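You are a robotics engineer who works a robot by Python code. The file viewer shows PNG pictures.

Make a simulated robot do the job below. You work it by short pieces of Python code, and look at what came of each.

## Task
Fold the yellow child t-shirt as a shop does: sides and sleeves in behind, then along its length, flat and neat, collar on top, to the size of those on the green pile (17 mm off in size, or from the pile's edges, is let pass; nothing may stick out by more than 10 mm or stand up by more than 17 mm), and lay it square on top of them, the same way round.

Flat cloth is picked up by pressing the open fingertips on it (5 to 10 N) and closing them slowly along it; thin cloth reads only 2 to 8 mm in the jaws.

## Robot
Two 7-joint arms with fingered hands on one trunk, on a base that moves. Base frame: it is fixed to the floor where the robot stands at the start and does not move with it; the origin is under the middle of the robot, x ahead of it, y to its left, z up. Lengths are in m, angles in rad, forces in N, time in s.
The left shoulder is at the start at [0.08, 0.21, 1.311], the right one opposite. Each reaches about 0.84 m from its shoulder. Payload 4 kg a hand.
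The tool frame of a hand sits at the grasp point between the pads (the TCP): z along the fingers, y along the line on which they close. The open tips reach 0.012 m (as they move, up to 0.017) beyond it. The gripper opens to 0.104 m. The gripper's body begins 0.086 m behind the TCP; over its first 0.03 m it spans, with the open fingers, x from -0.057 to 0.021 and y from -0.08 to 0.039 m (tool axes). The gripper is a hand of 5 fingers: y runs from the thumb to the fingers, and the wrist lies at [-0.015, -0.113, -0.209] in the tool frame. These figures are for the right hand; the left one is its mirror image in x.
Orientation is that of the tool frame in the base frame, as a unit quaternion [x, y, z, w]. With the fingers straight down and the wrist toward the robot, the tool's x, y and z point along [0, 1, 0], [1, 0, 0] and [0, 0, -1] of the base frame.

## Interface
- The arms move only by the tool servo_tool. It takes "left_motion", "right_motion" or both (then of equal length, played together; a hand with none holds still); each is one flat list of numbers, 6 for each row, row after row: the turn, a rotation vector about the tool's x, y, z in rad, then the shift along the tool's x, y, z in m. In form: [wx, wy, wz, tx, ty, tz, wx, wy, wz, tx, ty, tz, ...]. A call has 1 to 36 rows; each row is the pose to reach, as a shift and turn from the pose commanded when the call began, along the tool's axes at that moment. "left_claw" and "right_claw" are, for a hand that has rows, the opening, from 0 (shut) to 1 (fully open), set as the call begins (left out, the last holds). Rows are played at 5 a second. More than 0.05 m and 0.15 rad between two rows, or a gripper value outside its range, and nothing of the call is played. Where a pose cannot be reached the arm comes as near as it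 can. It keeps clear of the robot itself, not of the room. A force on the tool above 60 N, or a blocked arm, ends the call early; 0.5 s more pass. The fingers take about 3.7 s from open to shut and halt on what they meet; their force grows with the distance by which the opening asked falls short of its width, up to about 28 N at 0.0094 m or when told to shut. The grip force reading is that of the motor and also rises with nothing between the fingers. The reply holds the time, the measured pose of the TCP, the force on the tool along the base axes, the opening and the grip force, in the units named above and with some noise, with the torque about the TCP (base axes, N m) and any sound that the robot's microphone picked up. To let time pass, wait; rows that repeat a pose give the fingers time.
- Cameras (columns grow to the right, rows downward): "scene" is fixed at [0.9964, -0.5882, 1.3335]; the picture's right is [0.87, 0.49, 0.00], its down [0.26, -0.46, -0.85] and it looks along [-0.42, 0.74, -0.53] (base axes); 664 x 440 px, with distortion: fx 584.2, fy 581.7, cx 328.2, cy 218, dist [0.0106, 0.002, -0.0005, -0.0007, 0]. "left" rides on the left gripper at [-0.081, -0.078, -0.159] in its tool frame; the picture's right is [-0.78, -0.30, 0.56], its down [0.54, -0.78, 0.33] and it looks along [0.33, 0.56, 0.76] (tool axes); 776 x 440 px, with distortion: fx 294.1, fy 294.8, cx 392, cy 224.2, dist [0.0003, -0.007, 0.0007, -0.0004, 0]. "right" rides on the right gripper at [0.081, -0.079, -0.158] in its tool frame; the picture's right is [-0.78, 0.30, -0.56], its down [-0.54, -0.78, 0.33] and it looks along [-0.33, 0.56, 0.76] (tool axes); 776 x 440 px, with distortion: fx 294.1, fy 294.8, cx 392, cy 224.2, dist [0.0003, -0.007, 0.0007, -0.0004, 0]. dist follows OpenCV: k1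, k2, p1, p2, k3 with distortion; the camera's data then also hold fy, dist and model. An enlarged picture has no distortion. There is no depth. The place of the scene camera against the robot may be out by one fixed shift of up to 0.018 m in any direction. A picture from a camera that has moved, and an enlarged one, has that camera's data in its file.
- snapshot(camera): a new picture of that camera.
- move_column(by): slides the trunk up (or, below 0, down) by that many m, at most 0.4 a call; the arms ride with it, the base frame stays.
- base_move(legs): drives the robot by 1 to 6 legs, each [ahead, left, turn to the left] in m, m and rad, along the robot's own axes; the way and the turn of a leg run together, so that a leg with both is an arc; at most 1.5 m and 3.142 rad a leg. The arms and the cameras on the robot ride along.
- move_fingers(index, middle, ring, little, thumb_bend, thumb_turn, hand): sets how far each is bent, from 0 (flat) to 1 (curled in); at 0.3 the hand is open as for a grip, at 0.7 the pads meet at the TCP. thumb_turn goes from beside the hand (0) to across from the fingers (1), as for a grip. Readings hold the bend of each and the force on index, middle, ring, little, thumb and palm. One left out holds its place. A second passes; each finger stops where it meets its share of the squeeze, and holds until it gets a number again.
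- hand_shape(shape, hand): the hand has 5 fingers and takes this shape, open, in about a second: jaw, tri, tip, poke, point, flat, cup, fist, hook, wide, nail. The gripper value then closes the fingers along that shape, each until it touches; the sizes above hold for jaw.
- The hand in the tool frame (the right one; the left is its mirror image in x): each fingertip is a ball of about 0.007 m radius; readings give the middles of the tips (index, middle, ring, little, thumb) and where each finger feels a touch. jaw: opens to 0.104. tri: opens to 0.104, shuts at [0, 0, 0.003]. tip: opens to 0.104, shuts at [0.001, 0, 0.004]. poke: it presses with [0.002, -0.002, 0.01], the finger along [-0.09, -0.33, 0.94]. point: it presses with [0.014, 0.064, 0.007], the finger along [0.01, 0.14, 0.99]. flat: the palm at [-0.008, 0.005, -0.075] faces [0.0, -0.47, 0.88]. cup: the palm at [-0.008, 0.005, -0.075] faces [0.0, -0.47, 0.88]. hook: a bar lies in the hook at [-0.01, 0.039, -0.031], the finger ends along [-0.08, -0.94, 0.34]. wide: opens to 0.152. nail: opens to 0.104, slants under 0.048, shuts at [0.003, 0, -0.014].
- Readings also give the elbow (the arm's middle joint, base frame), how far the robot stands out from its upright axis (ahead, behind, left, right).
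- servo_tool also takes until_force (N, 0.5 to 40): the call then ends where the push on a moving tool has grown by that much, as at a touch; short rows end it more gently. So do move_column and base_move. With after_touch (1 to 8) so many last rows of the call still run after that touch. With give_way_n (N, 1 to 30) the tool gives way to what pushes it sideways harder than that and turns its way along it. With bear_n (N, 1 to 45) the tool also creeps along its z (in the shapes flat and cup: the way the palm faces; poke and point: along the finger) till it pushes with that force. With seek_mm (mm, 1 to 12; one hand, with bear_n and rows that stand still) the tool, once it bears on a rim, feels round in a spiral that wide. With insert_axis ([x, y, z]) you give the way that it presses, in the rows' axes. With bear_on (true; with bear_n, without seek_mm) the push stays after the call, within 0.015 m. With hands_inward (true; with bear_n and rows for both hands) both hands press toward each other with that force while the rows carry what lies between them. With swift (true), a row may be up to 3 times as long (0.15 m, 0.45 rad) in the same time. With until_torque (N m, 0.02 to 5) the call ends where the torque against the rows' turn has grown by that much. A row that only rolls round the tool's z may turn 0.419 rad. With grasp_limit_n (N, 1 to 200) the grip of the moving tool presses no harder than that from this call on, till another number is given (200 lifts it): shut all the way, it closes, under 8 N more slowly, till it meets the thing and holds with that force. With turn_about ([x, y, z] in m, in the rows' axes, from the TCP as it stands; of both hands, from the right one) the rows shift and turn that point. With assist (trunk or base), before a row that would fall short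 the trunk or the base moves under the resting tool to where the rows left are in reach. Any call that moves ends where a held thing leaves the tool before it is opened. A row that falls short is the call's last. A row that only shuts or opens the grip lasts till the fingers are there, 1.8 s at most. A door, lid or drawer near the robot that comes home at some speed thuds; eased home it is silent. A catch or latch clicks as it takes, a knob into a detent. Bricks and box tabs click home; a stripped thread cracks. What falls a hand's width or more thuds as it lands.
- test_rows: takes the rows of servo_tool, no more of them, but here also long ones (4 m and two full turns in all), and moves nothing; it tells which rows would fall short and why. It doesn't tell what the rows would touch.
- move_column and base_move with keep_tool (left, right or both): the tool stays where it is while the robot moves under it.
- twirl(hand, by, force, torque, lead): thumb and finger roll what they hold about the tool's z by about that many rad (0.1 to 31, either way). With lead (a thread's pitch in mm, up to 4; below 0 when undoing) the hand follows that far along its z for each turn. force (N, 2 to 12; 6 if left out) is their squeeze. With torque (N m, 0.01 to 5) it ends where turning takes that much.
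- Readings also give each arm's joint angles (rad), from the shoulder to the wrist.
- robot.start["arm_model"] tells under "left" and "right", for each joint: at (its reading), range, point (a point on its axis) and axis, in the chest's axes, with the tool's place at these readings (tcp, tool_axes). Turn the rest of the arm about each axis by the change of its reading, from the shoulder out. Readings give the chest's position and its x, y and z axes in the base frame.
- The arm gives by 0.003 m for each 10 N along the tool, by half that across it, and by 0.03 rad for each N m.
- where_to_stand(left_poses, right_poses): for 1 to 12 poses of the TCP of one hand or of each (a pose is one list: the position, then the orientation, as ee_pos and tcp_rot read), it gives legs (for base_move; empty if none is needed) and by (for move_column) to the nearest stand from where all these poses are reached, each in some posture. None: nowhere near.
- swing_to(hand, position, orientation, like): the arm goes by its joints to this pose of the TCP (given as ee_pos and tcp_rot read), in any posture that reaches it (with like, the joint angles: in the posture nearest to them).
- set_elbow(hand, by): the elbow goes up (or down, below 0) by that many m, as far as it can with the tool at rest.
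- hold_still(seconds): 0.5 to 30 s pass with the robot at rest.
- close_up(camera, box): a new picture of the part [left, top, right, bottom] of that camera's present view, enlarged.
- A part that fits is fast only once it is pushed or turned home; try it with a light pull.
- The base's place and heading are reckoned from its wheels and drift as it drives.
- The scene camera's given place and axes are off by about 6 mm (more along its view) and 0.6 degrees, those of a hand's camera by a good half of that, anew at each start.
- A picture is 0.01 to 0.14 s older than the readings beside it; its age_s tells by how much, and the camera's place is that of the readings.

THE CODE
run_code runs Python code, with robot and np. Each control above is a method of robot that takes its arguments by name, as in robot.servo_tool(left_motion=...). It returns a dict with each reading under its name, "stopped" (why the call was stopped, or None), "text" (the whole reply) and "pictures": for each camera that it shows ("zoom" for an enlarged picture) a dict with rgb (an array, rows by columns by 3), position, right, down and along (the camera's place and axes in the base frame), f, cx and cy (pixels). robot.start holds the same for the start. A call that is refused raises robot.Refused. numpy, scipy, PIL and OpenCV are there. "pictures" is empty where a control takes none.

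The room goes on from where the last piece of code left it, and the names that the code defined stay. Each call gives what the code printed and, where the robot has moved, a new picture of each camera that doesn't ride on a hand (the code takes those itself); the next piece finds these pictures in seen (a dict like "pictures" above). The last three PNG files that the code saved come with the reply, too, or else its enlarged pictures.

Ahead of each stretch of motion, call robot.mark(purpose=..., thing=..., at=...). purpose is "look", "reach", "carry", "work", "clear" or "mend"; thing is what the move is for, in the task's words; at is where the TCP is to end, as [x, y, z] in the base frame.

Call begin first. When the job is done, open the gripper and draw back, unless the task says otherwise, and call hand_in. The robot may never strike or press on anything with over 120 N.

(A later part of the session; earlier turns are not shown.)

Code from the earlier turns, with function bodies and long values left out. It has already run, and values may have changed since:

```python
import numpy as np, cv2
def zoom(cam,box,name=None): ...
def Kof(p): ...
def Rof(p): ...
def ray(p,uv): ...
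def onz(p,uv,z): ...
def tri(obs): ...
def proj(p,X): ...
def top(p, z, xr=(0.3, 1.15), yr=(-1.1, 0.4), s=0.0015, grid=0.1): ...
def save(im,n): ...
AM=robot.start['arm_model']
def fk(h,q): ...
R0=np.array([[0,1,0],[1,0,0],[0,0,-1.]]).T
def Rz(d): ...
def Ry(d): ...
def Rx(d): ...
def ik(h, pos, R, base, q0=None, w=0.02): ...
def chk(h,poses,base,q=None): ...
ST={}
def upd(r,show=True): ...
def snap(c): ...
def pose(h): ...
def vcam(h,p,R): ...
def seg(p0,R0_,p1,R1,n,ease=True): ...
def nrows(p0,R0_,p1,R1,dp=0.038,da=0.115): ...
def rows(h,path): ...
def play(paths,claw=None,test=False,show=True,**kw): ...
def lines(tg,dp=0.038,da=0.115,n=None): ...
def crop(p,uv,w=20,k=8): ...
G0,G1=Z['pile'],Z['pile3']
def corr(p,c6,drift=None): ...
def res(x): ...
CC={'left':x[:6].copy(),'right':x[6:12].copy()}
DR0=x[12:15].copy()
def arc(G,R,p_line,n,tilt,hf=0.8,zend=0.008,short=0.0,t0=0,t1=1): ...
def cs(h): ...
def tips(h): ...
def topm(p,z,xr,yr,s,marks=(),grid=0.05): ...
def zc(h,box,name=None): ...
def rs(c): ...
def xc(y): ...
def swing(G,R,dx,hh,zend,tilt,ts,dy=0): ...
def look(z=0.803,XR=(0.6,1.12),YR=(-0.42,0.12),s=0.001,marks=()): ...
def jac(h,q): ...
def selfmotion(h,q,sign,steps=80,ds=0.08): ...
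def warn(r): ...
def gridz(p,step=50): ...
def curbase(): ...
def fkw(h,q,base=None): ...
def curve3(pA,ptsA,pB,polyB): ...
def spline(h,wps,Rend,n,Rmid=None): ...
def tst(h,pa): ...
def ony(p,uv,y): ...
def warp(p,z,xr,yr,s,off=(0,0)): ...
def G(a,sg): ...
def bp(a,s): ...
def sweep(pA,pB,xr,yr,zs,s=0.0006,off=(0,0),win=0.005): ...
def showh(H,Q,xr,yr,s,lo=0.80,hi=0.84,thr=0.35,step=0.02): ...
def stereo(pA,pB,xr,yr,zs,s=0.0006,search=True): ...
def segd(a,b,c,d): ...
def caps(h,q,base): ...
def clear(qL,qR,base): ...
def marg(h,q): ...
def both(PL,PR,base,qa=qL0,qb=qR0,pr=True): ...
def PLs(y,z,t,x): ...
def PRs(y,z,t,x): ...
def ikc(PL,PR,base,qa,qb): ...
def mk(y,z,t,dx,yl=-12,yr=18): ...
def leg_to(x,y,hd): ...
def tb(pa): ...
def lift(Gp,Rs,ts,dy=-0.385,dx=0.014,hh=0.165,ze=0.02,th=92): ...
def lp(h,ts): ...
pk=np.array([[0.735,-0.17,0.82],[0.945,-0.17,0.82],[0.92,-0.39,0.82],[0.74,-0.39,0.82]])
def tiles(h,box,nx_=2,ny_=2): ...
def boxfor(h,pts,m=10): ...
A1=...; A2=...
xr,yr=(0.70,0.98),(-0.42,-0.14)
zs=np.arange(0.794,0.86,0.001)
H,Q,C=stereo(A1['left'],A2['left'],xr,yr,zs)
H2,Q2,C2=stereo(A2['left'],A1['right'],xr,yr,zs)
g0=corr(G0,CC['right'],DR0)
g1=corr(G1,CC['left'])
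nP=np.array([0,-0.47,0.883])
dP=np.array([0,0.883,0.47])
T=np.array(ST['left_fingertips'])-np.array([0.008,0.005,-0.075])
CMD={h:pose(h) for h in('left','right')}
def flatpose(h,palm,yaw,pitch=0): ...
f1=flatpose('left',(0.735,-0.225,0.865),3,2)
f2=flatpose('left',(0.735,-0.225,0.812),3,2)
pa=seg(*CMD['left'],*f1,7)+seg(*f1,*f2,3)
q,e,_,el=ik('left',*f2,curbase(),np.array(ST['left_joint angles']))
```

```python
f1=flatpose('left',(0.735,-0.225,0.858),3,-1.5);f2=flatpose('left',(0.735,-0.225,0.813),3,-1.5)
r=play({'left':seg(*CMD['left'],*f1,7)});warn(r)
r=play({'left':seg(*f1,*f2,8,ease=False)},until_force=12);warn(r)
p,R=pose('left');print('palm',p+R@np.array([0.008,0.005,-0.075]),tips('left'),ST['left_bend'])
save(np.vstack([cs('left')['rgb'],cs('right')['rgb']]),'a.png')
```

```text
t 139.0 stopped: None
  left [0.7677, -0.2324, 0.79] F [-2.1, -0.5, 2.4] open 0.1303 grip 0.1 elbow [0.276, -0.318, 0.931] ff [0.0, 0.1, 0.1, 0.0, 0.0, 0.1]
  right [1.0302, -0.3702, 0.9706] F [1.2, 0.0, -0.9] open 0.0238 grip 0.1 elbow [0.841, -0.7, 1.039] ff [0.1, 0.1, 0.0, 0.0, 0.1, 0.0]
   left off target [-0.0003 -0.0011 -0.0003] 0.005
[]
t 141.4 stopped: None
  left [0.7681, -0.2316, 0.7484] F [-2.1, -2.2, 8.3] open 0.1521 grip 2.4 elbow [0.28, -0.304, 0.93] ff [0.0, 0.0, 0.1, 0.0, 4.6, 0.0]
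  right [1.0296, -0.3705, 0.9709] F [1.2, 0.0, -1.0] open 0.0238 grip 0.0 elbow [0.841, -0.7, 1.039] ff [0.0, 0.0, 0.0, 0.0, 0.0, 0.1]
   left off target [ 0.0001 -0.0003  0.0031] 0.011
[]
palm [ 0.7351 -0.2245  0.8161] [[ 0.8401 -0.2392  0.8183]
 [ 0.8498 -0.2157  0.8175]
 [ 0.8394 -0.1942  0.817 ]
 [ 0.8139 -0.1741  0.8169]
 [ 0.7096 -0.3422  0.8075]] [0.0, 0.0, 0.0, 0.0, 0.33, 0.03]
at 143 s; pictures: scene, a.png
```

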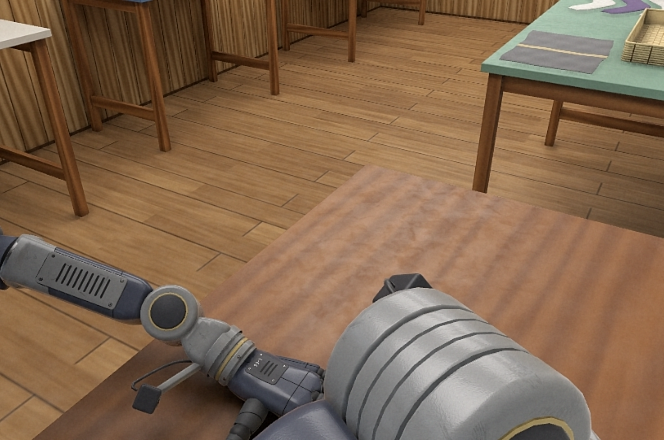

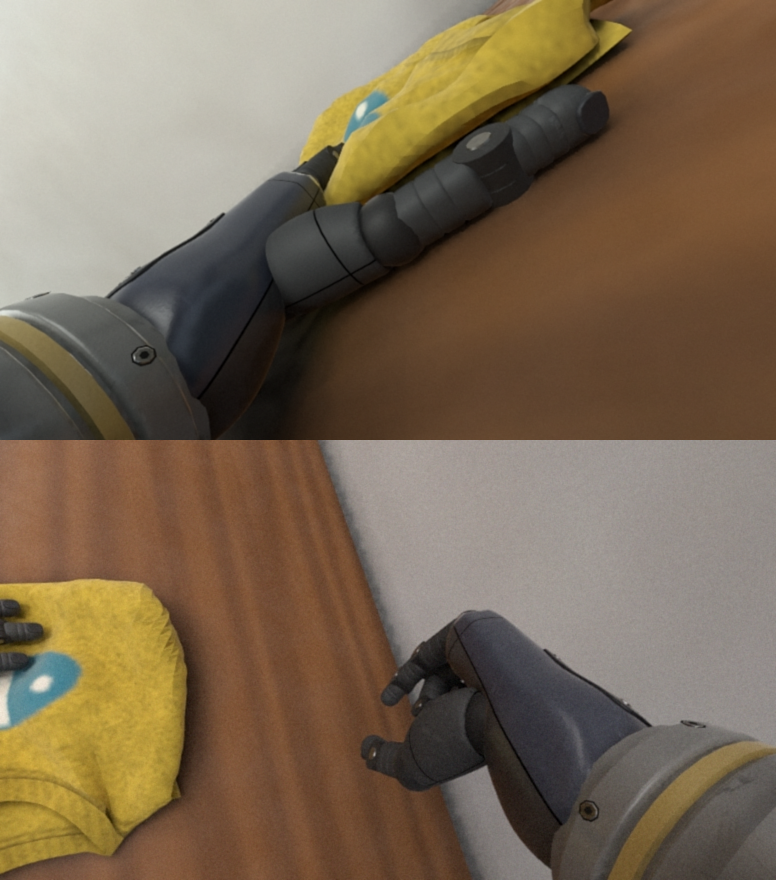

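```python
import inspect
import dis
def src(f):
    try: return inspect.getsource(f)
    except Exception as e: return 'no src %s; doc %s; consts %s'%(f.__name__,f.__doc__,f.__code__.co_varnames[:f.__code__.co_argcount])
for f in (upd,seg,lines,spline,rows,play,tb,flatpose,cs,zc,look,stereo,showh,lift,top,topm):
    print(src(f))
```

```text
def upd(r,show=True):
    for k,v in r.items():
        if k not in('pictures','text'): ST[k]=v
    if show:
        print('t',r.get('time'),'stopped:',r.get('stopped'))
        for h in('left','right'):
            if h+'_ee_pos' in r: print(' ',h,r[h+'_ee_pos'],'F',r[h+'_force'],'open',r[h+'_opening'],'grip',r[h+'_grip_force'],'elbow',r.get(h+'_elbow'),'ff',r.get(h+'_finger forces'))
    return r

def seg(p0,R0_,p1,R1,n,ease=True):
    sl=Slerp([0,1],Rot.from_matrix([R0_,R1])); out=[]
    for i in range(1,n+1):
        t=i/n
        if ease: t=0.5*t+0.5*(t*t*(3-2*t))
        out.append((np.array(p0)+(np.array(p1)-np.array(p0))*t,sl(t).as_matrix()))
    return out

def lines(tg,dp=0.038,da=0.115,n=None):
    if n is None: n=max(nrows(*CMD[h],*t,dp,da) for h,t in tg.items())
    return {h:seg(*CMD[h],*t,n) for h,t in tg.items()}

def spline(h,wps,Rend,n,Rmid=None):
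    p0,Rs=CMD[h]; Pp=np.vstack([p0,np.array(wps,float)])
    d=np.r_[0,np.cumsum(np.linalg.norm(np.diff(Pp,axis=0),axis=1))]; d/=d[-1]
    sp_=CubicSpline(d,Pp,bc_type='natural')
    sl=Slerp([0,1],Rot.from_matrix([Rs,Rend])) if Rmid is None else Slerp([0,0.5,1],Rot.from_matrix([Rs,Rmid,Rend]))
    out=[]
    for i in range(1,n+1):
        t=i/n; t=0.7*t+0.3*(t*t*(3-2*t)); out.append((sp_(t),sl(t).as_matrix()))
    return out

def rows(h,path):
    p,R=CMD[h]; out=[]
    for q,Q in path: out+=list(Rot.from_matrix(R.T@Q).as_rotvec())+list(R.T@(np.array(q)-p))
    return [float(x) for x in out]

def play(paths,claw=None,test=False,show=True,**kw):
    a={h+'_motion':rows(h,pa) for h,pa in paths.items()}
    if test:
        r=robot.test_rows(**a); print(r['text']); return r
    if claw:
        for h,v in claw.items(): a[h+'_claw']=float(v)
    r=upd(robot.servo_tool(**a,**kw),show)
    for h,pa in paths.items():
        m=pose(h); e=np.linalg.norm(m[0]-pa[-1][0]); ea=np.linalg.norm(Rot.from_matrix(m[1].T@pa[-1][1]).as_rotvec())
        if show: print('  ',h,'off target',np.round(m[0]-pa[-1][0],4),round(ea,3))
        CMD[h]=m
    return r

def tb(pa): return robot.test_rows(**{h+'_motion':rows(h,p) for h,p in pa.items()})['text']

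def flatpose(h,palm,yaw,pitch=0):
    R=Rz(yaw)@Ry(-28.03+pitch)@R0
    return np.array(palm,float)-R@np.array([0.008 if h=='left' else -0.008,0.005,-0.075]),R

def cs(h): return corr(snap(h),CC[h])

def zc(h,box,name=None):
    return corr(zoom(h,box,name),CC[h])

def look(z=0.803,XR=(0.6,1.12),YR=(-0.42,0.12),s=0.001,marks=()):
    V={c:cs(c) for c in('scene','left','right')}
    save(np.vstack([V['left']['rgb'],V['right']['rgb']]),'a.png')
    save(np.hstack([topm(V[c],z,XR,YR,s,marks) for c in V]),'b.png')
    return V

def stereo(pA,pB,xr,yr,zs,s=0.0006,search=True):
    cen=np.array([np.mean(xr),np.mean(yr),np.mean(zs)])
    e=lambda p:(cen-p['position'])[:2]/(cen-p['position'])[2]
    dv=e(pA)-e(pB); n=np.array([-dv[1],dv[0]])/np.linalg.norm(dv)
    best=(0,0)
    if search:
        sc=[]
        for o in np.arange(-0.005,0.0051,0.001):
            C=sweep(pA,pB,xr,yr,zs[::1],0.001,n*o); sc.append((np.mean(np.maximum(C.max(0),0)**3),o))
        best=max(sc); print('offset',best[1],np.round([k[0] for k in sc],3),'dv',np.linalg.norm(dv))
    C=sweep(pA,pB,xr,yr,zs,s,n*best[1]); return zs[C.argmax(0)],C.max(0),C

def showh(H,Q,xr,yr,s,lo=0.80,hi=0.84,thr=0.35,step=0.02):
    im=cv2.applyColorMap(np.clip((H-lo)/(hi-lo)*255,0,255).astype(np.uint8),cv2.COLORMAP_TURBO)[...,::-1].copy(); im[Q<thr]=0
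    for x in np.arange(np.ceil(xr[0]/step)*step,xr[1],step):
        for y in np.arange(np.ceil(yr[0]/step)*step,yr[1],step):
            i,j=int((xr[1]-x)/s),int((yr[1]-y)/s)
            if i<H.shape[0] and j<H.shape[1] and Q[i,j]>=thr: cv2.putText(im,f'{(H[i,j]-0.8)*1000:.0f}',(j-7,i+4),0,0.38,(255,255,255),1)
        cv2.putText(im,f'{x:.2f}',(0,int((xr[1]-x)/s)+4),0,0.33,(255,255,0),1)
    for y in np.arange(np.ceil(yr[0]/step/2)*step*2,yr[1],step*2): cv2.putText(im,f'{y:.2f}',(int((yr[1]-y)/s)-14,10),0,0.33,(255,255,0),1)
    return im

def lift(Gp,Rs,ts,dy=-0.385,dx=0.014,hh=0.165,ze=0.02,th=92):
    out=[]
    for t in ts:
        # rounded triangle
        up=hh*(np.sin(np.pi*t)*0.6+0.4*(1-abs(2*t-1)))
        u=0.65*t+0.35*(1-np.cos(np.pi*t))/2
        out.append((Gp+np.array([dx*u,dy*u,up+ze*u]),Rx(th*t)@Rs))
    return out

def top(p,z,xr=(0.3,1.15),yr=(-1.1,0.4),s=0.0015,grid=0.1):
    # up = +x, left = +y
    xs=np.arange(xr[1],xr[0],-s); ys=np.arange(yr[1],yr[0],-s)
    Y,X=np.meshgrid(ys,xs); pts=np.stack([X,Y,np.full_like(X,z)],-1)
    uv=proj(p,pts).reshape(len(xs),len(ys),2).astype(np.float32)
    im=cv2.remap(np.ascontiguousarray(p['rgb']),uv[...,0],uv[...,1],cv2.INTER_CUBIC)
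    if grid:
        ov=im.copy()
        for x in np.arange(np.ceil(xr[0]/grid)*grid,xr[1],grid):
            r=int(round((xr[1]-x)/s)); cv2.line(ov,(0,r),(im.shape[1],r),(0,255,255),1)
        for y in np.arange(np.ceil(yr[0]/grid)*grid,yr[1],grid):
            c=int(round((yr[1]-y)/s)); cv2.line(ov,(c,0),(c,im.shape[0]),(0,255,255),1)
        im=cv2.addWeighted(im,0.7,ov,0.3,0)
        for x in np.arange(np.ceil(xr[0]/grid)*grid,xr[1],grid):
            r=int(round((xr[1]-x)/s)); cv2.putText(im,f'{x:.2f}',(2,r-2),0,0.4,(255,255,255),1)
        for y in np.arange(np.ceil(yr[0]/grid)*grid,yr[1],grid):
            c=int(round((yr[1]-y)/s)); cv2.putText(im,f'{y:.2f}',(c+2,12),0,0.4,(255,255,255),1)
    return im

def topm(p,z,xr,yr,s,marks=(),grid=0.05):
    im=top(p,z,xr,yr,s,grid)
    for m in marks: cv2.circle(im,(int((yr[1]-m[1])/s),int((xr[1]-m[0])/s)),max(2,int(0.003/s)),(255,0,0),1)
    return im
at 143 s; pictures: none, as the robot has not moved
```

```python
V=look(0.815,(0.62,1.2),(-0.6,-0.05),0.001)
save(V['scene']['rgb'],'c.png')
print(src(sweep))
```

```text
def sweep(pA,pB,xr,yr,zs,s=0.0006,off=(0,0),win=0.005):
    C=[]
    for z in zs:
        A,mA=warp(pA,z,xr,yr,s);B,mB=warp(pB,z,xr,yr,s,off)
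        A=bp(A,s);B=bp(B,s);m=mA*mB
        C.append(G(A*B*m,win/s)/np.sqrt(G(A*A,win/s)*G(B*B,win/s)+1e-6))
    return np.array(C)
at 143 s; pictures: a.png, b.png, c.png
```

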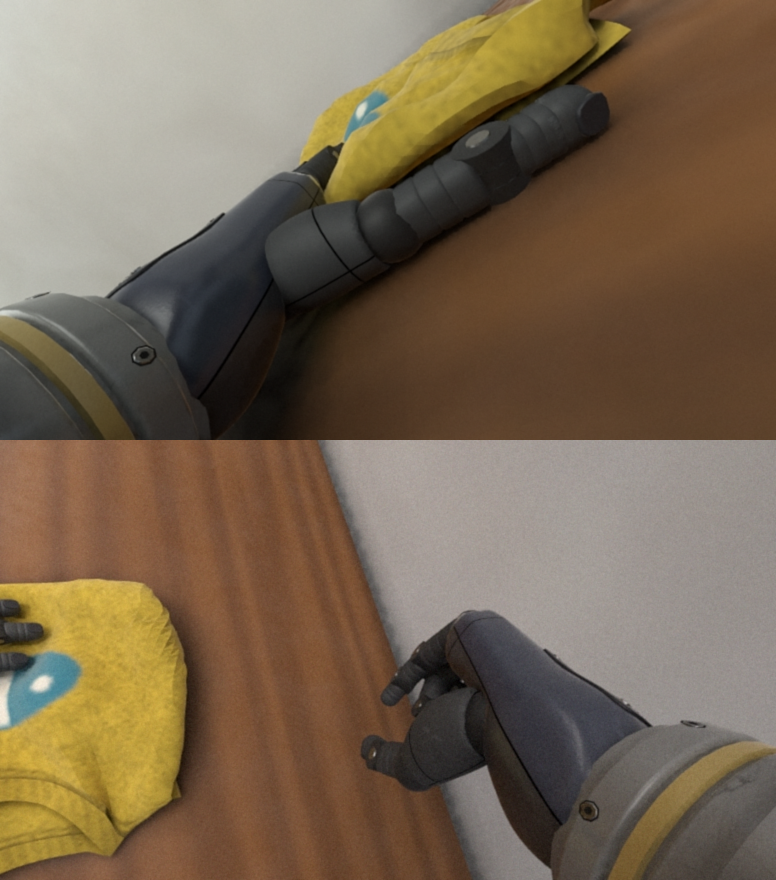

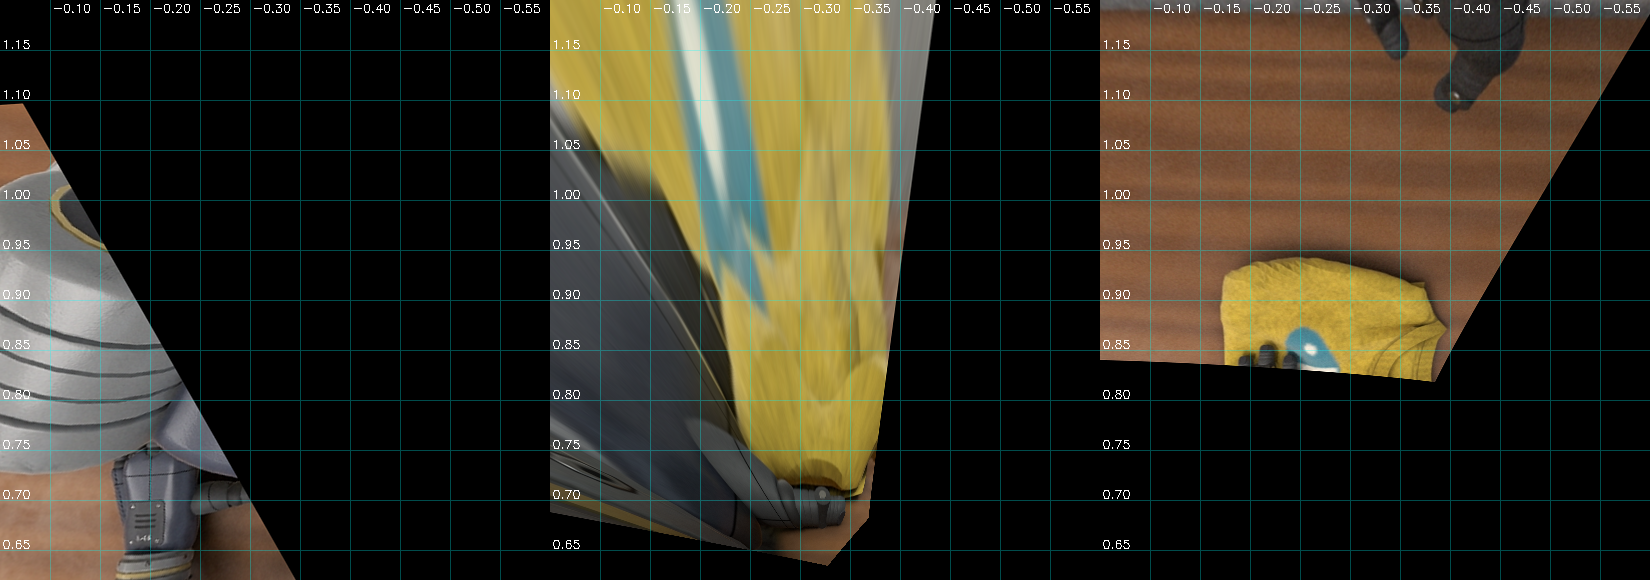

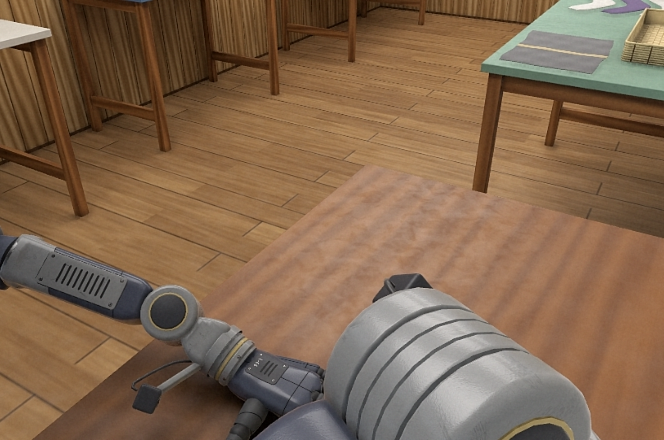

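```python
CMD={h:pose(h) for h in('left','right')}
P0={'left':cs('left'),'right':cs('right')}
p,R=CMD['left']
pa={'left':seg(p,R,p+np.array([0,0,0.055]),R,3)}
print(tb(pa))
robot.mark(purpose='clear',thing='yellow t-shirt',at=[float(x) for x in pa['left'][-1][0]])
r=play(pa); warn(r)
P1={'left':cs('left'),'right':cs('right')}
save(np.vstack([P1['left']['rgb'],P1['right']['rgb']]),'a.png')
z=zc('left',[250,0,700,255],'b.png')
```

```text
every row is in reach
left fingertips at the last pose, as now bent (base frame): [[0.84, -0.24, 0.87], [0.85, -0.216, 0.87], [0.84, -0.195, 0.87], [0.814, -0.174, 0.869], [0.709, -0.344, 0.86]]
t 144.2 stopped: stopped in row 3 (left hand): the held thing left the tool; the commanded pose is now the measured one
  left [0.7683, -0.2314, 0.7999] F [-1.1, -0.7, 1.3] open 0.1525 grip 0.1 elbow [0.278, -0.3191, 0.93] ff [0.0, 0.0, 0.0, 0.0, 0.0, 0.0]
  right [1.0301, -0.3703, 0.9707] F [0.9, 0.0, -0.5] open 0.0238 grip 0.1 elbow [0.841, -0.7, 1.039] ff [0.1, 0.0, 0.1, 0.0, 0.0, 0.2]
   left off target [ 0.0002  0.0002 -0.0035] 0.008
['stopped in row 3 (left hand): the held thing left the tool; the commanded pose is now the measured one']
at 144 s; pictures: scene, a.png, b.png
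```

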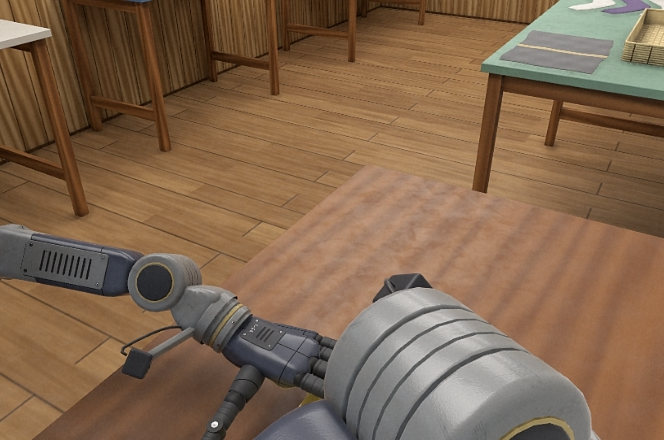

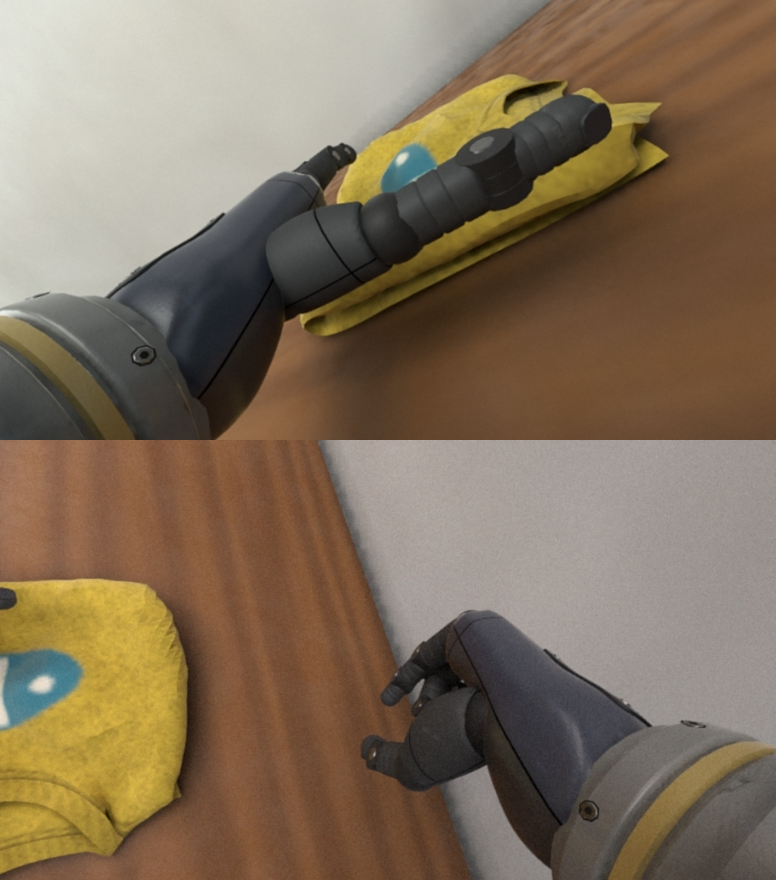

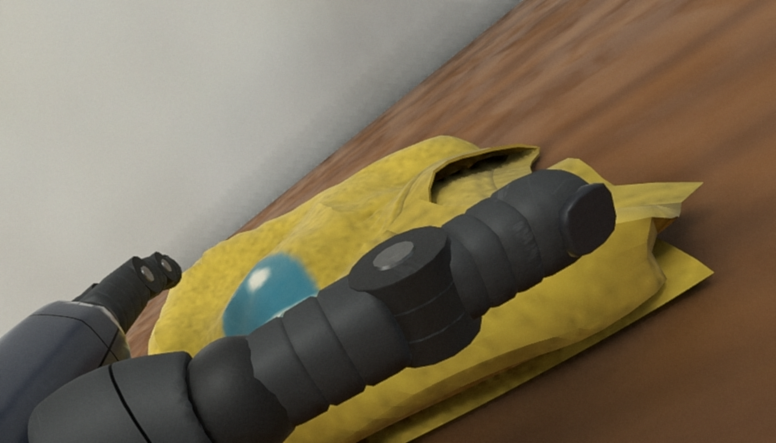

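```python
def side(p,x,yr,zr,s=0.0003):
    ys=np.arange(yr[1],yr[0],-s); zs=np.arange(zr[1],zr[0],-s)
    Y,Z=np.meshgrid(ys,zs); pts=np.stack([np.full_like(Y,x),Y,Z],-1)
    uv=proj(p,pts).reshape(len(zs),len(ys),2).astype(np.float32)
    im=cv2.remap(np.ascontiguousarray(p['rgb']),uv[...,0],uv[...,1],cv2.INTER_CUBIC)
    for z in np.arange(0.80,zr[1],0.01):
        r=int(round((zr[1]-z)/s)); cv2.line(im,(0,r),(im.shape[1],r),(0,255,255),1); cv2.putText(im,f'{z:.2f}',(2,r-2),0,0.4,(255,255,255),1)
    for y in np.arange(np.ceil(yr[0]/0.05)*0.05,yr[1],0.05):
        c=int(round((yr[1]-y)/s)); cv2.line(im,(c,0),(c,im.shape[0]),(0,255,255),1); cv2.putText(im,f'{y:.2f}',(c+2,12),0,0.4,(255,255,255),1)
    return im
z=zc('left',[270,90,690,350],'b.png')
print(z['position'])
save(np.vstack([side(z,0.738,(-0.42,-0.14),(0.78,0.87)),side(P0['left'],0.738,(-0.42,-0.14),(0.78,0.87))]),'a.png')
```

```text
[ 0.6256 -0.3234  0.8971]
at 144 s; pictures: b.png, a.png
```

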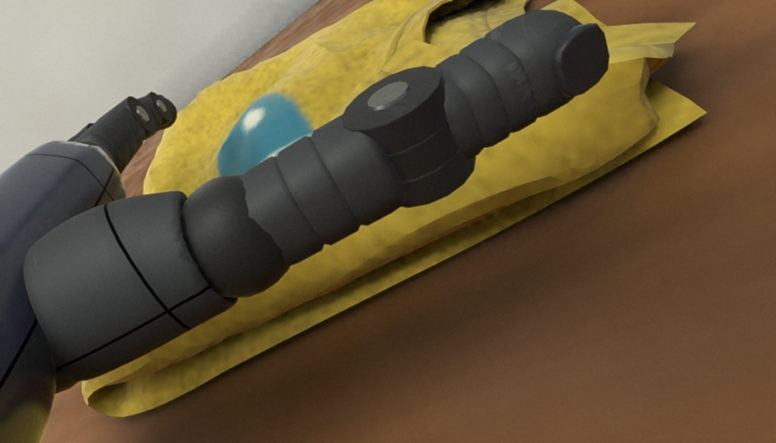

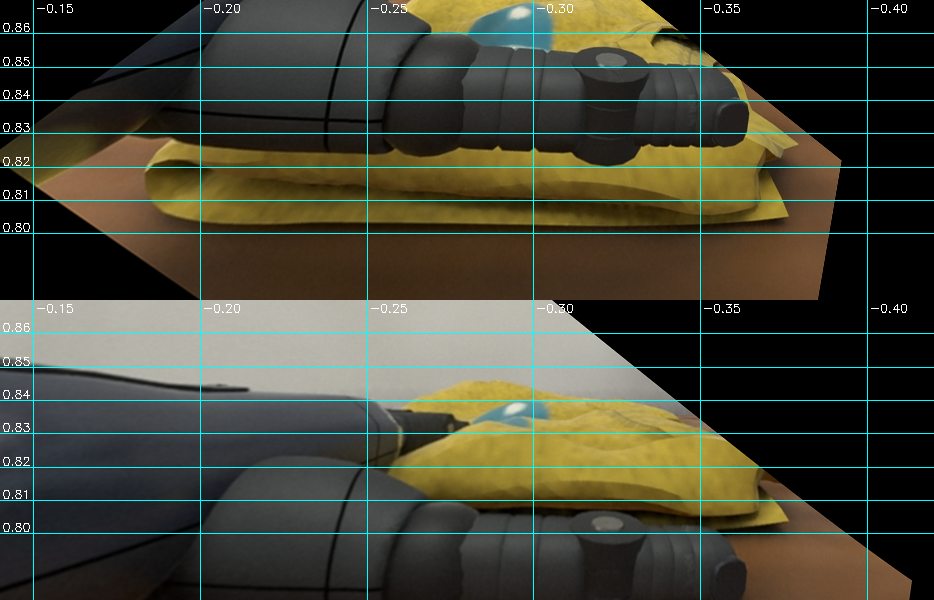

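```python
CMD={h:pose(h) for h in('left','right')}
pa=lines({'left':(np.array([0.76,-0.175,0.945]),Rz(3)@Ry(-8)@R0)},n=6)
print(tb(pa))
for tp in ([0.76,-0.175,0.945],):
    v=vcam('left',np.array(tp),Rz(3)@Ry(-8)@R0); print(np.round(proj(v,np.array(pk)),0))
print(pk)
```

```text
every row is in reach
left fingertips at the last pose, as now bent (base frame): [[0.852, -0.183, 0.983], [0.861, -0.159, 0.98], [0.852, -0.138, 0.983], [0.827, -0.117, 0.991], [0.727, -0.286, 1.021]]
[[477. 348.]
 [421. 189.]
 [604.  90.]
 [778. 221.]]
[[ 0.735 -0.17   0.82 ]
 [ 0.945 -0.17   0.82 ]
 [ 0.92  -0.39   0.82 ]
 [ 0.74  -0.39   0.82 ]]
at 144 s; pictures: scene
```

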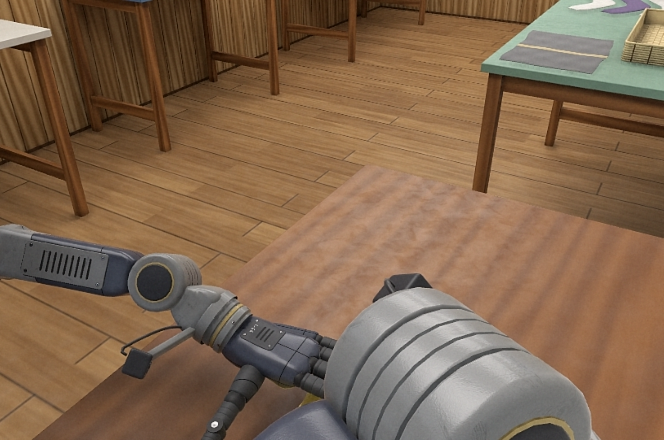

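```python
pa=lines({'left':(np.array([0.76,-0.16,0.945]),Rz(3)@Ry(-6)@R0)},n=6)
robot.mark(purpose='look',thing='yellow t-shirt',at=[0.76,-0.16,0.945])
r=play(pa); warn(r)
r=upd(robot.hand_shape(shape='tip',hand='left'))
CMD={h:pose(h) for h in('left','right')}
def bx(h,pts,m=10):
    b=boxfor(h,pts,m); return b
SA=zc('left',boxfor('left',pk)); FA=cs('left')
save(FA['rgb'],'a.png'); save(SA['rgb'],'b.png')
```

```text
t 145.9 stopped: None
  left [0.7593, -0.1598, 0.9454] F [0.4, -0.4, 1.4] open 0.1525 grip 0.0 elbow [0.477, -0.302, 0.926] ff [0.0, 0.0, 0.1, 0.0, 0.0, 0.0]
  right [1.0302, -0.3704, 0.9706] F [0.9, -0.2, -0.4] open 0.0238 grip 0.2 elbow [0.841, -0.701, 1.039] ff [0.0, 0.1, 0.0, 0.0, 0.0, 0.0]
   left off target [-0.0007  0.0002  0.0004] 0.006
[]
t 146.8 stopped: None
  left [0.7593, -0.1601, 0.9449] F [0.3, -0.4, 1.7] open 0.0971 grip 0.0 elbow [0.476, -0.302, 0.926] ff [0.0, 0.1, 0.1, 0.0, 0.0, 0.1]
  right [1.0301, -0.3703, 0.9707] F [1.3, -0.4, -0.6] open 0.0238 grip 0.0 elbow [0.841, -0.701, 1.039] ff [0.1, 0.0, 0.1, 0.1, 0.0, 0.0]
at 147 s; pictures: scene, a.png, b.png
```

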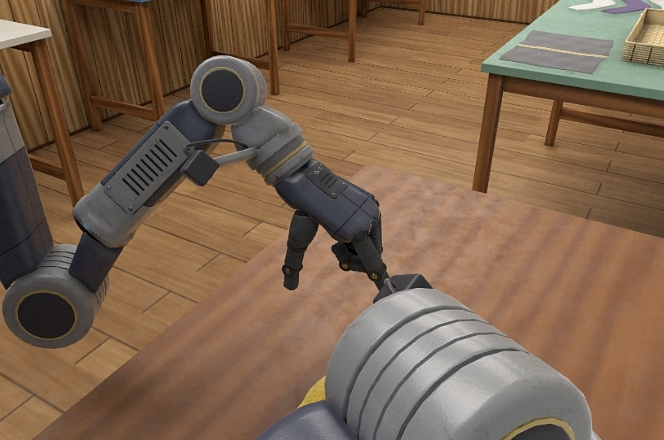

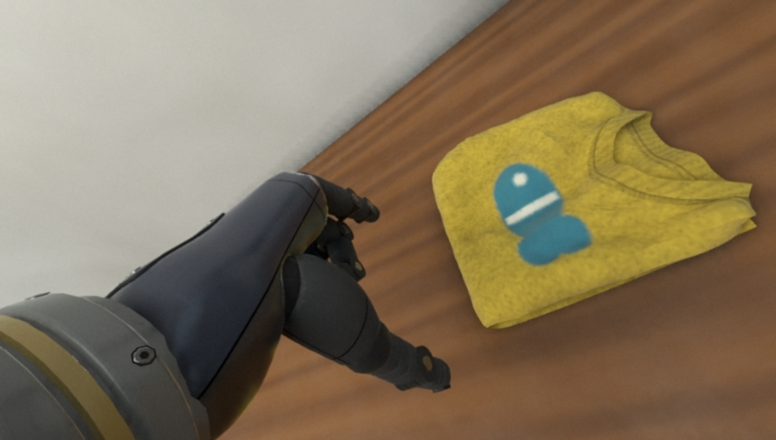

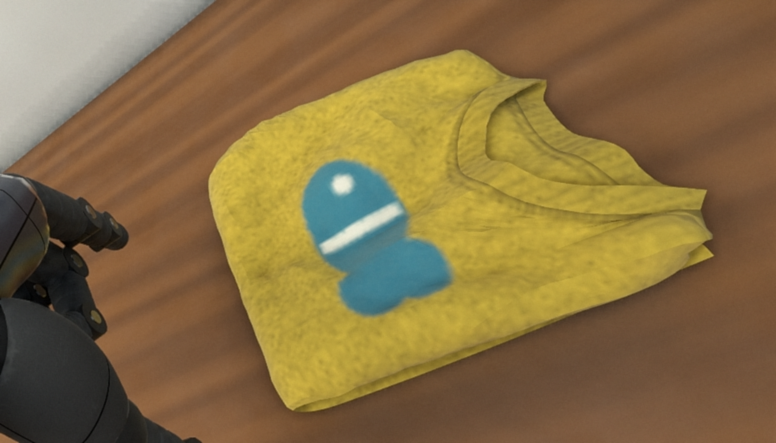

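```python
tg=(np.array([0.745,-0.225,0.95]),Rz(16)@Ry(-3)@R0)
v=vcam('left',*tg); print(np.round(proj(v,np.array(pk)),0), v['position'], SA['position'])
pa=lines({'left':tg},n=4)
print(tb(pa))
robot.mark(purpose='look',thing='yellow t-shirt',at=[0.745,-0.225,0.95])
r=play(pa,claw={'left':0.25}); warn(r)
SB=zc('left',boxfor('left',pk)); FB=cs('left')
xr,yr=(0.71,0.97),(-0.42,-0.15)
H,Q,C=stereo(SA,SB,xr,yr,np.arange(0.796,0.86,0.001))
save(np.hstack([showh(H,Q,xr,yr,0.0006,hi=0.85),top(SB,0.825,xr,yr,0.0006,0.02)]),'a.png'); save(SB['rgb'],'b.png')
```

```text
[[422. 328.]
 [408. 170.]
 [597. 103.]
 [693. 278.]] [ 0.6833 -0.3269  1.1049] [ 0.6679 -0.2503  1.0925]
every row is in reach
left fingertips at the last pose, as now bent (base frame): [[0.801, -0.21, 0.951], [0.737, -0.219, 0.997], [0.728, -0.204, 1.002], [0.724, -0.193, 1.007], [0.689, -0.246, 0.946]]
t 148.3 stopped: None
  left [0.7454, -0.2255, 0.9501] F [-0.1, -0.5, 1.1] open 0.0343 grip 0.0 elbow [0.446, -0.32, 0.918] ff [0.0, 0.0, 0.0, 0.0, 0.1, 0.0]
  right [1.0302, -0.3705, 0.9706] F [1.4, -0.4, -0.6] open 0.0238 grip 0.1 elbow [0.841, -0.7, 1.039] ff [0.1, 0.0, 0.0, 0.0, 0.0, 0.0]
   left off target [ 0.0004 -0.0005  0.0001] 0.009
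[]
offset 0.0 [0.19  0.204 0.221 0.266 0.404 0.468 0.3   0.161 0.119 0.104 0.094] dv 0.30868239963650335
at 148 s; pictures: scene, a.png, b.png
```

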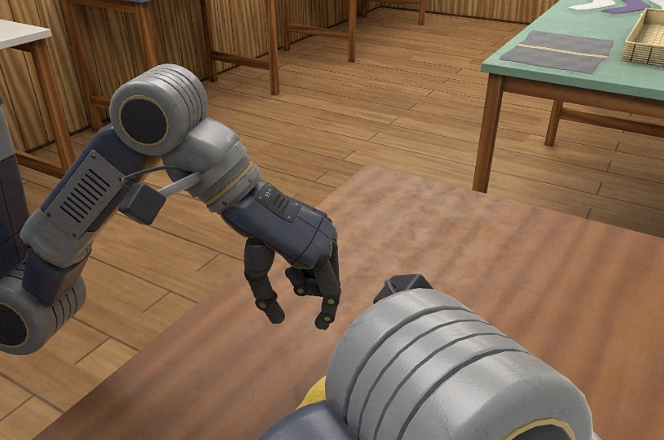

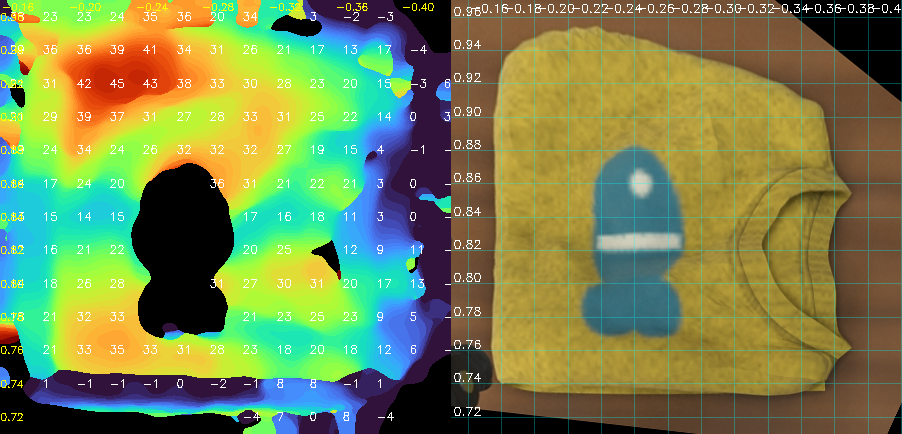

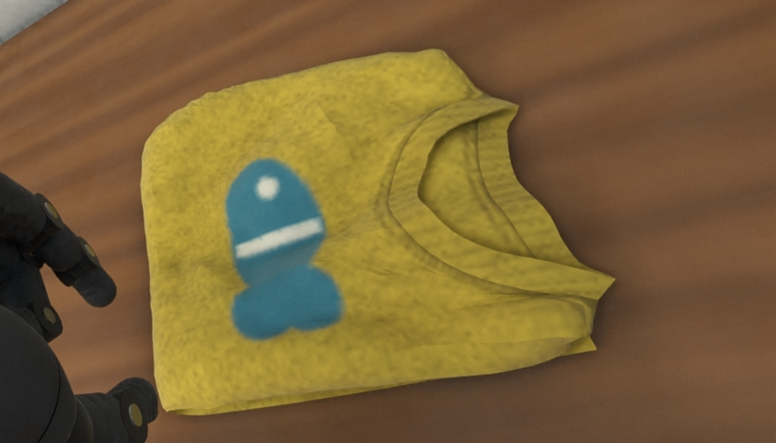

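```python
CMD={h:pose(h) for h in('left','right')}
print(ST['left_opening'],ST['right_opening'],ST['left_joint angles'])
RL=Rz(0)@Rx(42)@R0; RR=Rz(0)@Rx(38)@R0
GL=np.array([0.749,-0.346,0.816]); GR=np.array([0.905,-0.345,0.816])
pa={'left':spline('left',[[0.745,-0.32,0.915],GL+[0,-0.022,0.04]],RL,8),'right':spline('right',[[0.96,-0.385,0.92],GR+[0,-0.022,0.04]],RR,8)}
print(tb(pa))
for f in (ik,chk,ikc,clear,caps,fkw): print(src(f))
```

```text
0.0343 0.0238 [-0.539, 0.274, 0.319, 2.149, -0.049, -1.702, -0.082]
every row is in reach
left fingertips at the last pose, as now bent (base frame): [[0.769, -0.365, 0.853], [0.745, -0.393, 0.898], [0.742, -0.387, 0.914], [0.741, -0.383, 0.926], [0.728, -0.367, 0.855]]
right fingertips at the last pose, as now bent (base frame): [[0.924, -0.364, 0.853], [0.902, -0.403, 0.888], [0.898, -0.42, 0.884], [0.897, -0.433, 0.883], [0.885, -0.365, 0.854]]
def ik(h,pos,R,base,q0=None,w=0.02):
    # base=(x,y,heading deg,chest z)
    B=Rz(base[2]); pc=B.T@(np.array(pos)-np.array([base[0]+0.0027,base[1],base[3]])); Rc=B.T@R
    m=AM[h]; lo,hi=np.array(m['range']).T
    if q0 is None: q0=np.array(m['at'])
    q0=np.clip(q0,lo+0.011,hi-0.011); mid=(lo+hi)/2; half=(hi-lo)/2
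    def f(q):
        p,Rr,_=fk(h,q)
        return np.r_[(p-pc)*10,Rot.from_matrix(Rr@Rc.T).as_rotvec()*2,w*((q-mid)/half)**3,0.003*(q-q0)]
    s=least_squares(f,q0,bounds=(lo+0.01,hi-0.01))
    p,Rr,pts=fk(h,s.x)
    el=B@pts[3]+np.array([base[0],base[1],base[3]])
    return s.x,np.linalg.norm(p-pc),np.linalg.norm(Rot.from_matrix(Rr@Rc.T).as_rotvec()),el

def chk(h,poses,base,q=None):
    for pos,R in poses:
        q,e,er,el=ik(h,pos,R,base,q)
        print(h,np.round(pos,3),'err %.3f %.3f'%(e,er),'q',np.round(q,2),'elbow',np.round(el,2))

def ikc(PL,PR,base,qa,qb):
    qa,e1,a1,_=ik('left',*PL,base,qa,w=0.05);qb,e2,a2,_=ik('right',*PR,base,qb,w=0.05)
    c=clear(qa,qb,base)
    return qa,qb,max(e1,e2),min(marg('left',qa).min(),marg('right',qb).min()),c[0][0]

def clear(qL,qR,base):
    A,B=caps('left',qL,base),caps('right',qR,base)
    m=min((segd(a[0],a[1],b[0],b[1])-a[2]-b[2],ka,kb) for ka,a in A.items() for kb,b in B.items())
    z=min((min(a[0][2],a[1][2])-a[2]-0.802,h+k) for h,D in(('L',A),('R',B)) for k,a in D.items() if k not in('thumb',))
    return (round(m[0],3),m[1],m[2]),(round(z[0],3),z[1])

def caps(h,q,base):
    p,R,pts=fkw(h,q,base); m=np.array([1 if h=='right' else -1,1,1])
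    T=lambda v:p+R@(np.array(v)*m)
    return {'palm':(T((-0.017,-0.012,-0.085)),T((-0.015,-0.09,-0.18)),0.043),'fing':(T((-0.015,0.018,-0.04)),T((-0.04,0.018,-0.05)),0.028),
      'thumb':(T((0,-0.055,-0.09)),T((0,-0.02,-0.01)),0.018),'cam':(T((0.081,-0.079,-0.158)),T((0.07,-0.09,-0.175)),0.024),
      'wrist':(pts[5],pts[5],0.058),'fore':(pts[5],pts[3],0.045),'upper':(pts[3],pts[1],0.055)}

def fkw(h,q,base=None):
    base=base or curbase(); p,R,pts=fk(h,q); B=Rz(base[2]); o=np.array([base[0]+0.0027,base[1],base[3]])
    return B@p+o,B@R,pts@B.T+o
at 148 s; pictures: scene
```

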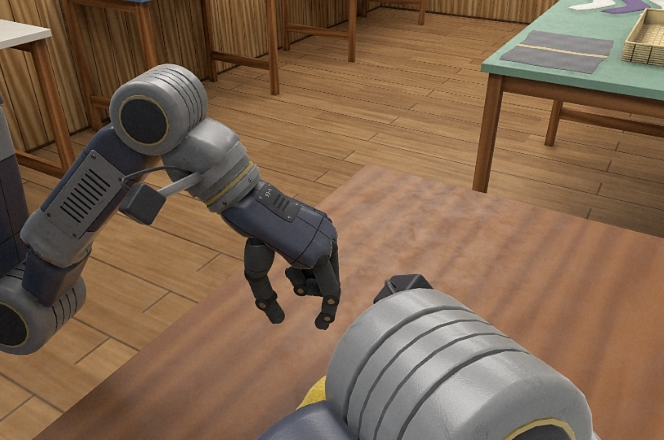

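```python
for h in('left','right'): print(h,np.round(AM[h]['range'],2).tolist())
def Rp(t,yaw=-87): return Rz(yaw+90)@Ry(-t)@Rz(-90)@R0
qa0=np.array(ST['left_joint angles']); qb0=np.array(ST['right_joint angles'])
for base in [(0.48,-0.60,-15,1.21),(0.48,-0.60,-30,1.21),(0.48,-0.55,-40,1.21),(0.48,-0.60,-30,1.31),(0.48,-0.55,-45,1.31),(0.48,-0.62,-30,1.40)]:
    print(base); qa,qb=qa0.copy(),qb0.copy()
    for (x,z,t) in [(1.10,1.10,20),(1.135,1.06,25),(1.06,0.99,40),(0.975,0.868,55)]:
        PL=(np.array([x,-0.695,z]),Rp(t)); PR=(np.array([x+0.008,-0.85,z]),Rp(t))
        qa,qb,e,m,c=ikc(PL,PR,base,qa,qb)
        print('  ',x,z,t,'err %.3f marg %.2f clear %.3f'%(e,m,c),np.round(qa,2),np.round(qb,2))
```

```text
left [[-1.87, 1.87], [-1.15, 2.16], [-2.57, 2.57], [0.03, 2.57], [-2.86, 2.86], [-2.01, 2.01], [-3.0, 3.0]]
right [[-1.87, 1.87], [-1.15, 2.16], [-2.57, 2.57], [0.03, 2.57], [-2.86, 2.86], [-2.01, 2.01], [-3.0, 3.0]]
(0.48, -0.6, -15, 1.21)
   1.1 1.1 20 err 0.000 marg 0.56 clear 0.023 [ 0.42  1.45 -1.04  1.24  1.34 -1.3  -0.65] [-0.78  1.47  0.97  0.88 -1.61 -1.45  1.33]
   1.135 1.06 25 err 0.000 marg 0.67 clear 0.023 [ 0.41  1.36 -1.06  1.18  1.24 -1.19 -0.76] [-0.72  1.39  0.93  0.79 -1.52 -1.34  1.48]
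   1.06 0.99 40 err 0.000 marg 0.83 clear 0.023 [ 0.57  1.02 -1.25  1.7   0.68 -1.07 -0.53] [-1.04  0.92  0.98  1.43 -1.23 -1.13  1.47]
   0.975 0.868 55 err 0.000 marg 0.74 clear 0.023 [ 0.27 -0.03 -0.72  1.83 -0.04 -0.71 -1.15] [-0.83  0.11  0.34  1.62 -0.95 -1.09  2.26]
(0.48, -0.6, -30, 1.21)
   1.1 1.1 20 err 0.000 marg 0.34 clear 0.024 [ 0.86  1.45 -1.09  1.49  1.4  -1.31 -0.55] [-0.78  1.56  0.68  0.37 -1.34 -1.49  1.58]
   1.135 1.06 25 err 0.001 marg 0.14 clear 0.024 [ 0.86  1.35 -1.13  1.45  1.27 -1.2  -0.66] [-0.69  1.55  0.48  0.17 -1.17 -1.35  1.79]
   1.06 0.99 40 err 0.000 marg 0.64 clear 0.023 [ 1.    0.91 -1.28  1.92  0.65 -1.16 -0.55] [-1.06  0.97  0.73  1.15 -1.16 -1.16  1.62]
   0.975 0.868 55 err 0.000 marg 0.37 clear 0.023 [ 1.18  0.91 -2.2   2.   -0.39 -0.94  0.26] [-0.96  0.29  0.3   1.42 -0.98 -1.01  2.22]
(0.48, -0.55, -40, 1.21)
   1.1 1.1 20 err 0.007 marg 0.01 clear 0.030 [ 1.01  1.44 -1.09  1.56  1.36 -1.33 -0.46] [-0.72  1.68 -0.41  0.04 -0.24 -1.36  1.69]
   1.135 1.06 25 err 0.014 marg 0.01 clear 0.039 [ 1.01  1.33 -1.14  1.52  1.22 -1.22 -0.57] [-0.72  1.59 -0.08  0.04 -0.59 -1.19  1.79]
   1.06 0.99 40 err 0.000 marg 0.60 clear 0.023 [ 1.07  0.8  -1.2   1.97  0.53 -1.26 -0.56] [-0.99  1.02  0.59  0.96 -1.05 -1.11  1.61]
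   0.975 0.868 55 err 0.000 marg 0.56 clear 0.023 [ 0.21 -0.26 -0.3   2.   -0.19 -0.67 -1.05] [-0.97  0.4   0.34  1.29 -0.92 -0.84  2.09]
(0.48, -0.6, -30, 1.31)
   1.1 1.1 20 err 0.000 marg 0.40 clear 0.024 [ 0.91  1.21 -1.2   1.54  1.22 -1.18 -0.62] [-0.8   1.37  0.69  0.44 -1.32 -1.37  1.66]
   1.135 1.06 25 err 0.001 marg 0.08 clear 0.025 [ 0.88  1.08 -1.18  1.45  1.09 -1.09 -0.76] [-0.68  1.4   0.39  0.12 -1.1  -1.21  1.93]
   1.06 0.99 40 err 0.000 marg 0.76 clear 0.023 [ 0.72  0.28 -0.76  1.8   0.37 -1.1  -1.14] [-0.99  0.8   0.63  1.01 -1.11 -1.04  1.85]
   0.975 0.868 55 err 0.000 marg 0.43 clear 0.023 [-0.15 -0.27 -0.03  1.68 -0.07 -0.33 -1.11] [-0.99  0.29  0.37  1.1  -1.21 -0.82  2.57]
(0.48, -0.55, -45, 1.31)
   1.1 1.1 20 err 0.013 marg 0.01 clear 0.038 [ 1.18  1.13 -1.17  1.67  1.13 -1.26 -0.55] [-0.79  1.51 -0.56  0.04 -0.12 -1.19  1.79]
   1.135 1.06 25 err 0.027 marg 0.01 clear 0.057 [ 1.13  0.94 -1.07  1.58  0.94 -1.22 -0.74] [-0.78  1.42 -0.21  0.04 -0.51 -1.    1.9 ]
   1.06 0.99 40 err 0.000 marg 0.63 clear 0.023 [ 0.67  0.13 -0.42  1.9   0.29 -1.14 -1.21] [-0.95  0.95  0.43  0.67 -1.04 -0.93  1.9 ]
   0.975 0.868 55 err 0.000 marg 0.50 clear 0.023 [ 0.13 -0.34 -0.12  1.73 -0.3  -0.31 -0.89] [-1.02  0.47  0.42  0.87 -1.29 -0.6   2.5 ]
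(0.48, -0.62, -30, 1.4)
   1.1 1.1 20 err 0.000 marg 0.23 clear 0.024 [ 0.95  0.89 -1.16  1.51  1.03 -1.15 -0.82] [-0.75  1.26  0.43  0.27 -1.11 -1.28  1.88]
   1.135 1.06 25 err 0.010 marg 0.01 clear 0.038 [ 0.88  0.77 -1.05  1.37  0.91 -1.05 -1.01] [-0.69  1.28  0.18  0.04 -0.96 -1.07  2.11]
   1.06 0.99 40 err 0.000 marg 0.69 clear 0.023 [ 0.63  0.09 -0.53  1.63  0.44 -0.87 -1.46] [-0.94  0.75  0.57  0.73 -1.23 -0.92  2.18]
   0.975 0.868 55 err 0.003 marg 0.01 clear 0.026 [-0.32 -0.24  0.13  1.35 -0.13 -0.02 -1.01] [-0.97  0.4   0.39  0.66 -1.56 -0.74  2.99]
at 148 s; pictures: none, as the robot has not moved
```

```python
pa={'left':spline('left',[[0.745,-0.32,0.915],GL+[0,-0.022,0.04]],RL,8),'right':spline('right',[[0.96,-0.385,0.92],GR+[0,-0.022,0.04]],RR,8)}
robot.mark(purpose='mend',thing='yellow t-shirt shoulders',at=[float(x) for x in GL+[0,-0.022,0.04]])
r=play(pa,claw={'left':0.27,'right':0.27}); warn(r)
A=cs('left');B=cs('right')
save(np.vstack([A['rgb'],B['rgb']]),'a.png')
zl=zc('left',boxfor('left',[[0.70,-0.39,0.81],[0.80,-0.39,0.81],[0.80,-0.28,0.84],[0.70,-0.28,0.84]]))
zr=zc('right',boxfor('right',[[0.86,-0.39,0.81],[0.96,-0.39,0.81],[0.96,-0.28,0.84],[0.86,-0.28,0.84]]))
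save(np.vstack([cv2.resize(zl['rgb'],(776,440)),cv2.resize(zr['rgb'],(776,440))]),'b.png')
xr,yr=(0.70,0.97),(-0.42,-0.22)
save(np.hstack([topm(A,0.815,xr,yr,0.0005,[GL,GR],0.02),topm(B,0.815,xr,yr,0.0005,[GL,GR],0.02),topm(SB,0.815,xr,yr,0.0005,[GL,GR],0.02)]),'c.png')
print(tips('left'),tips('right'))
```

```text
t 150.7 stopped: None
  left [0.7489, -0.3678, 0.8562] F [1.3, 2.8, 2.7] open 0.0289 grip 0.1 elbow [0.414, -0.325, 0.913] ff [0.1, 0.1, 0.1, 0.0, 0.0, 0.1]
  right [0.9053, -0.367, 0.8558] F [0.2, 0.4, -0.4] open 0.0273 grip 0.0 elbow [0.57, -0.686, 0.912] ff [0.0, 0.0, 0.1, 0.0, 0.1, 0.1]
   left off target [-0.0001  0.0002  0.0002] 0.004
   right off target [ 0.0003  0.     -0.0002] 0.005
[]
[[ 0.7685 -0.3654  0.8538]
 [ 0.745  -0.3921  0.8962]
 [ 0.742  -0.3864  0.9139]
 [ 0.7415 -0.3826  0.9261]
 [ 0.7282 -0.3649  0.854 ]] [[ 0.9269 -0.3647  0.8528]
 [ 0.9023 -0.4027  0.8877]
 [ 0.8982 -0.42    0.8839]
 [ 0.8974 -0.4339  0.8834]
 [ 0.8841 -0.3653  0.8532]]
at 151 s; pictures: scene, a.png, b.png, c.png
```

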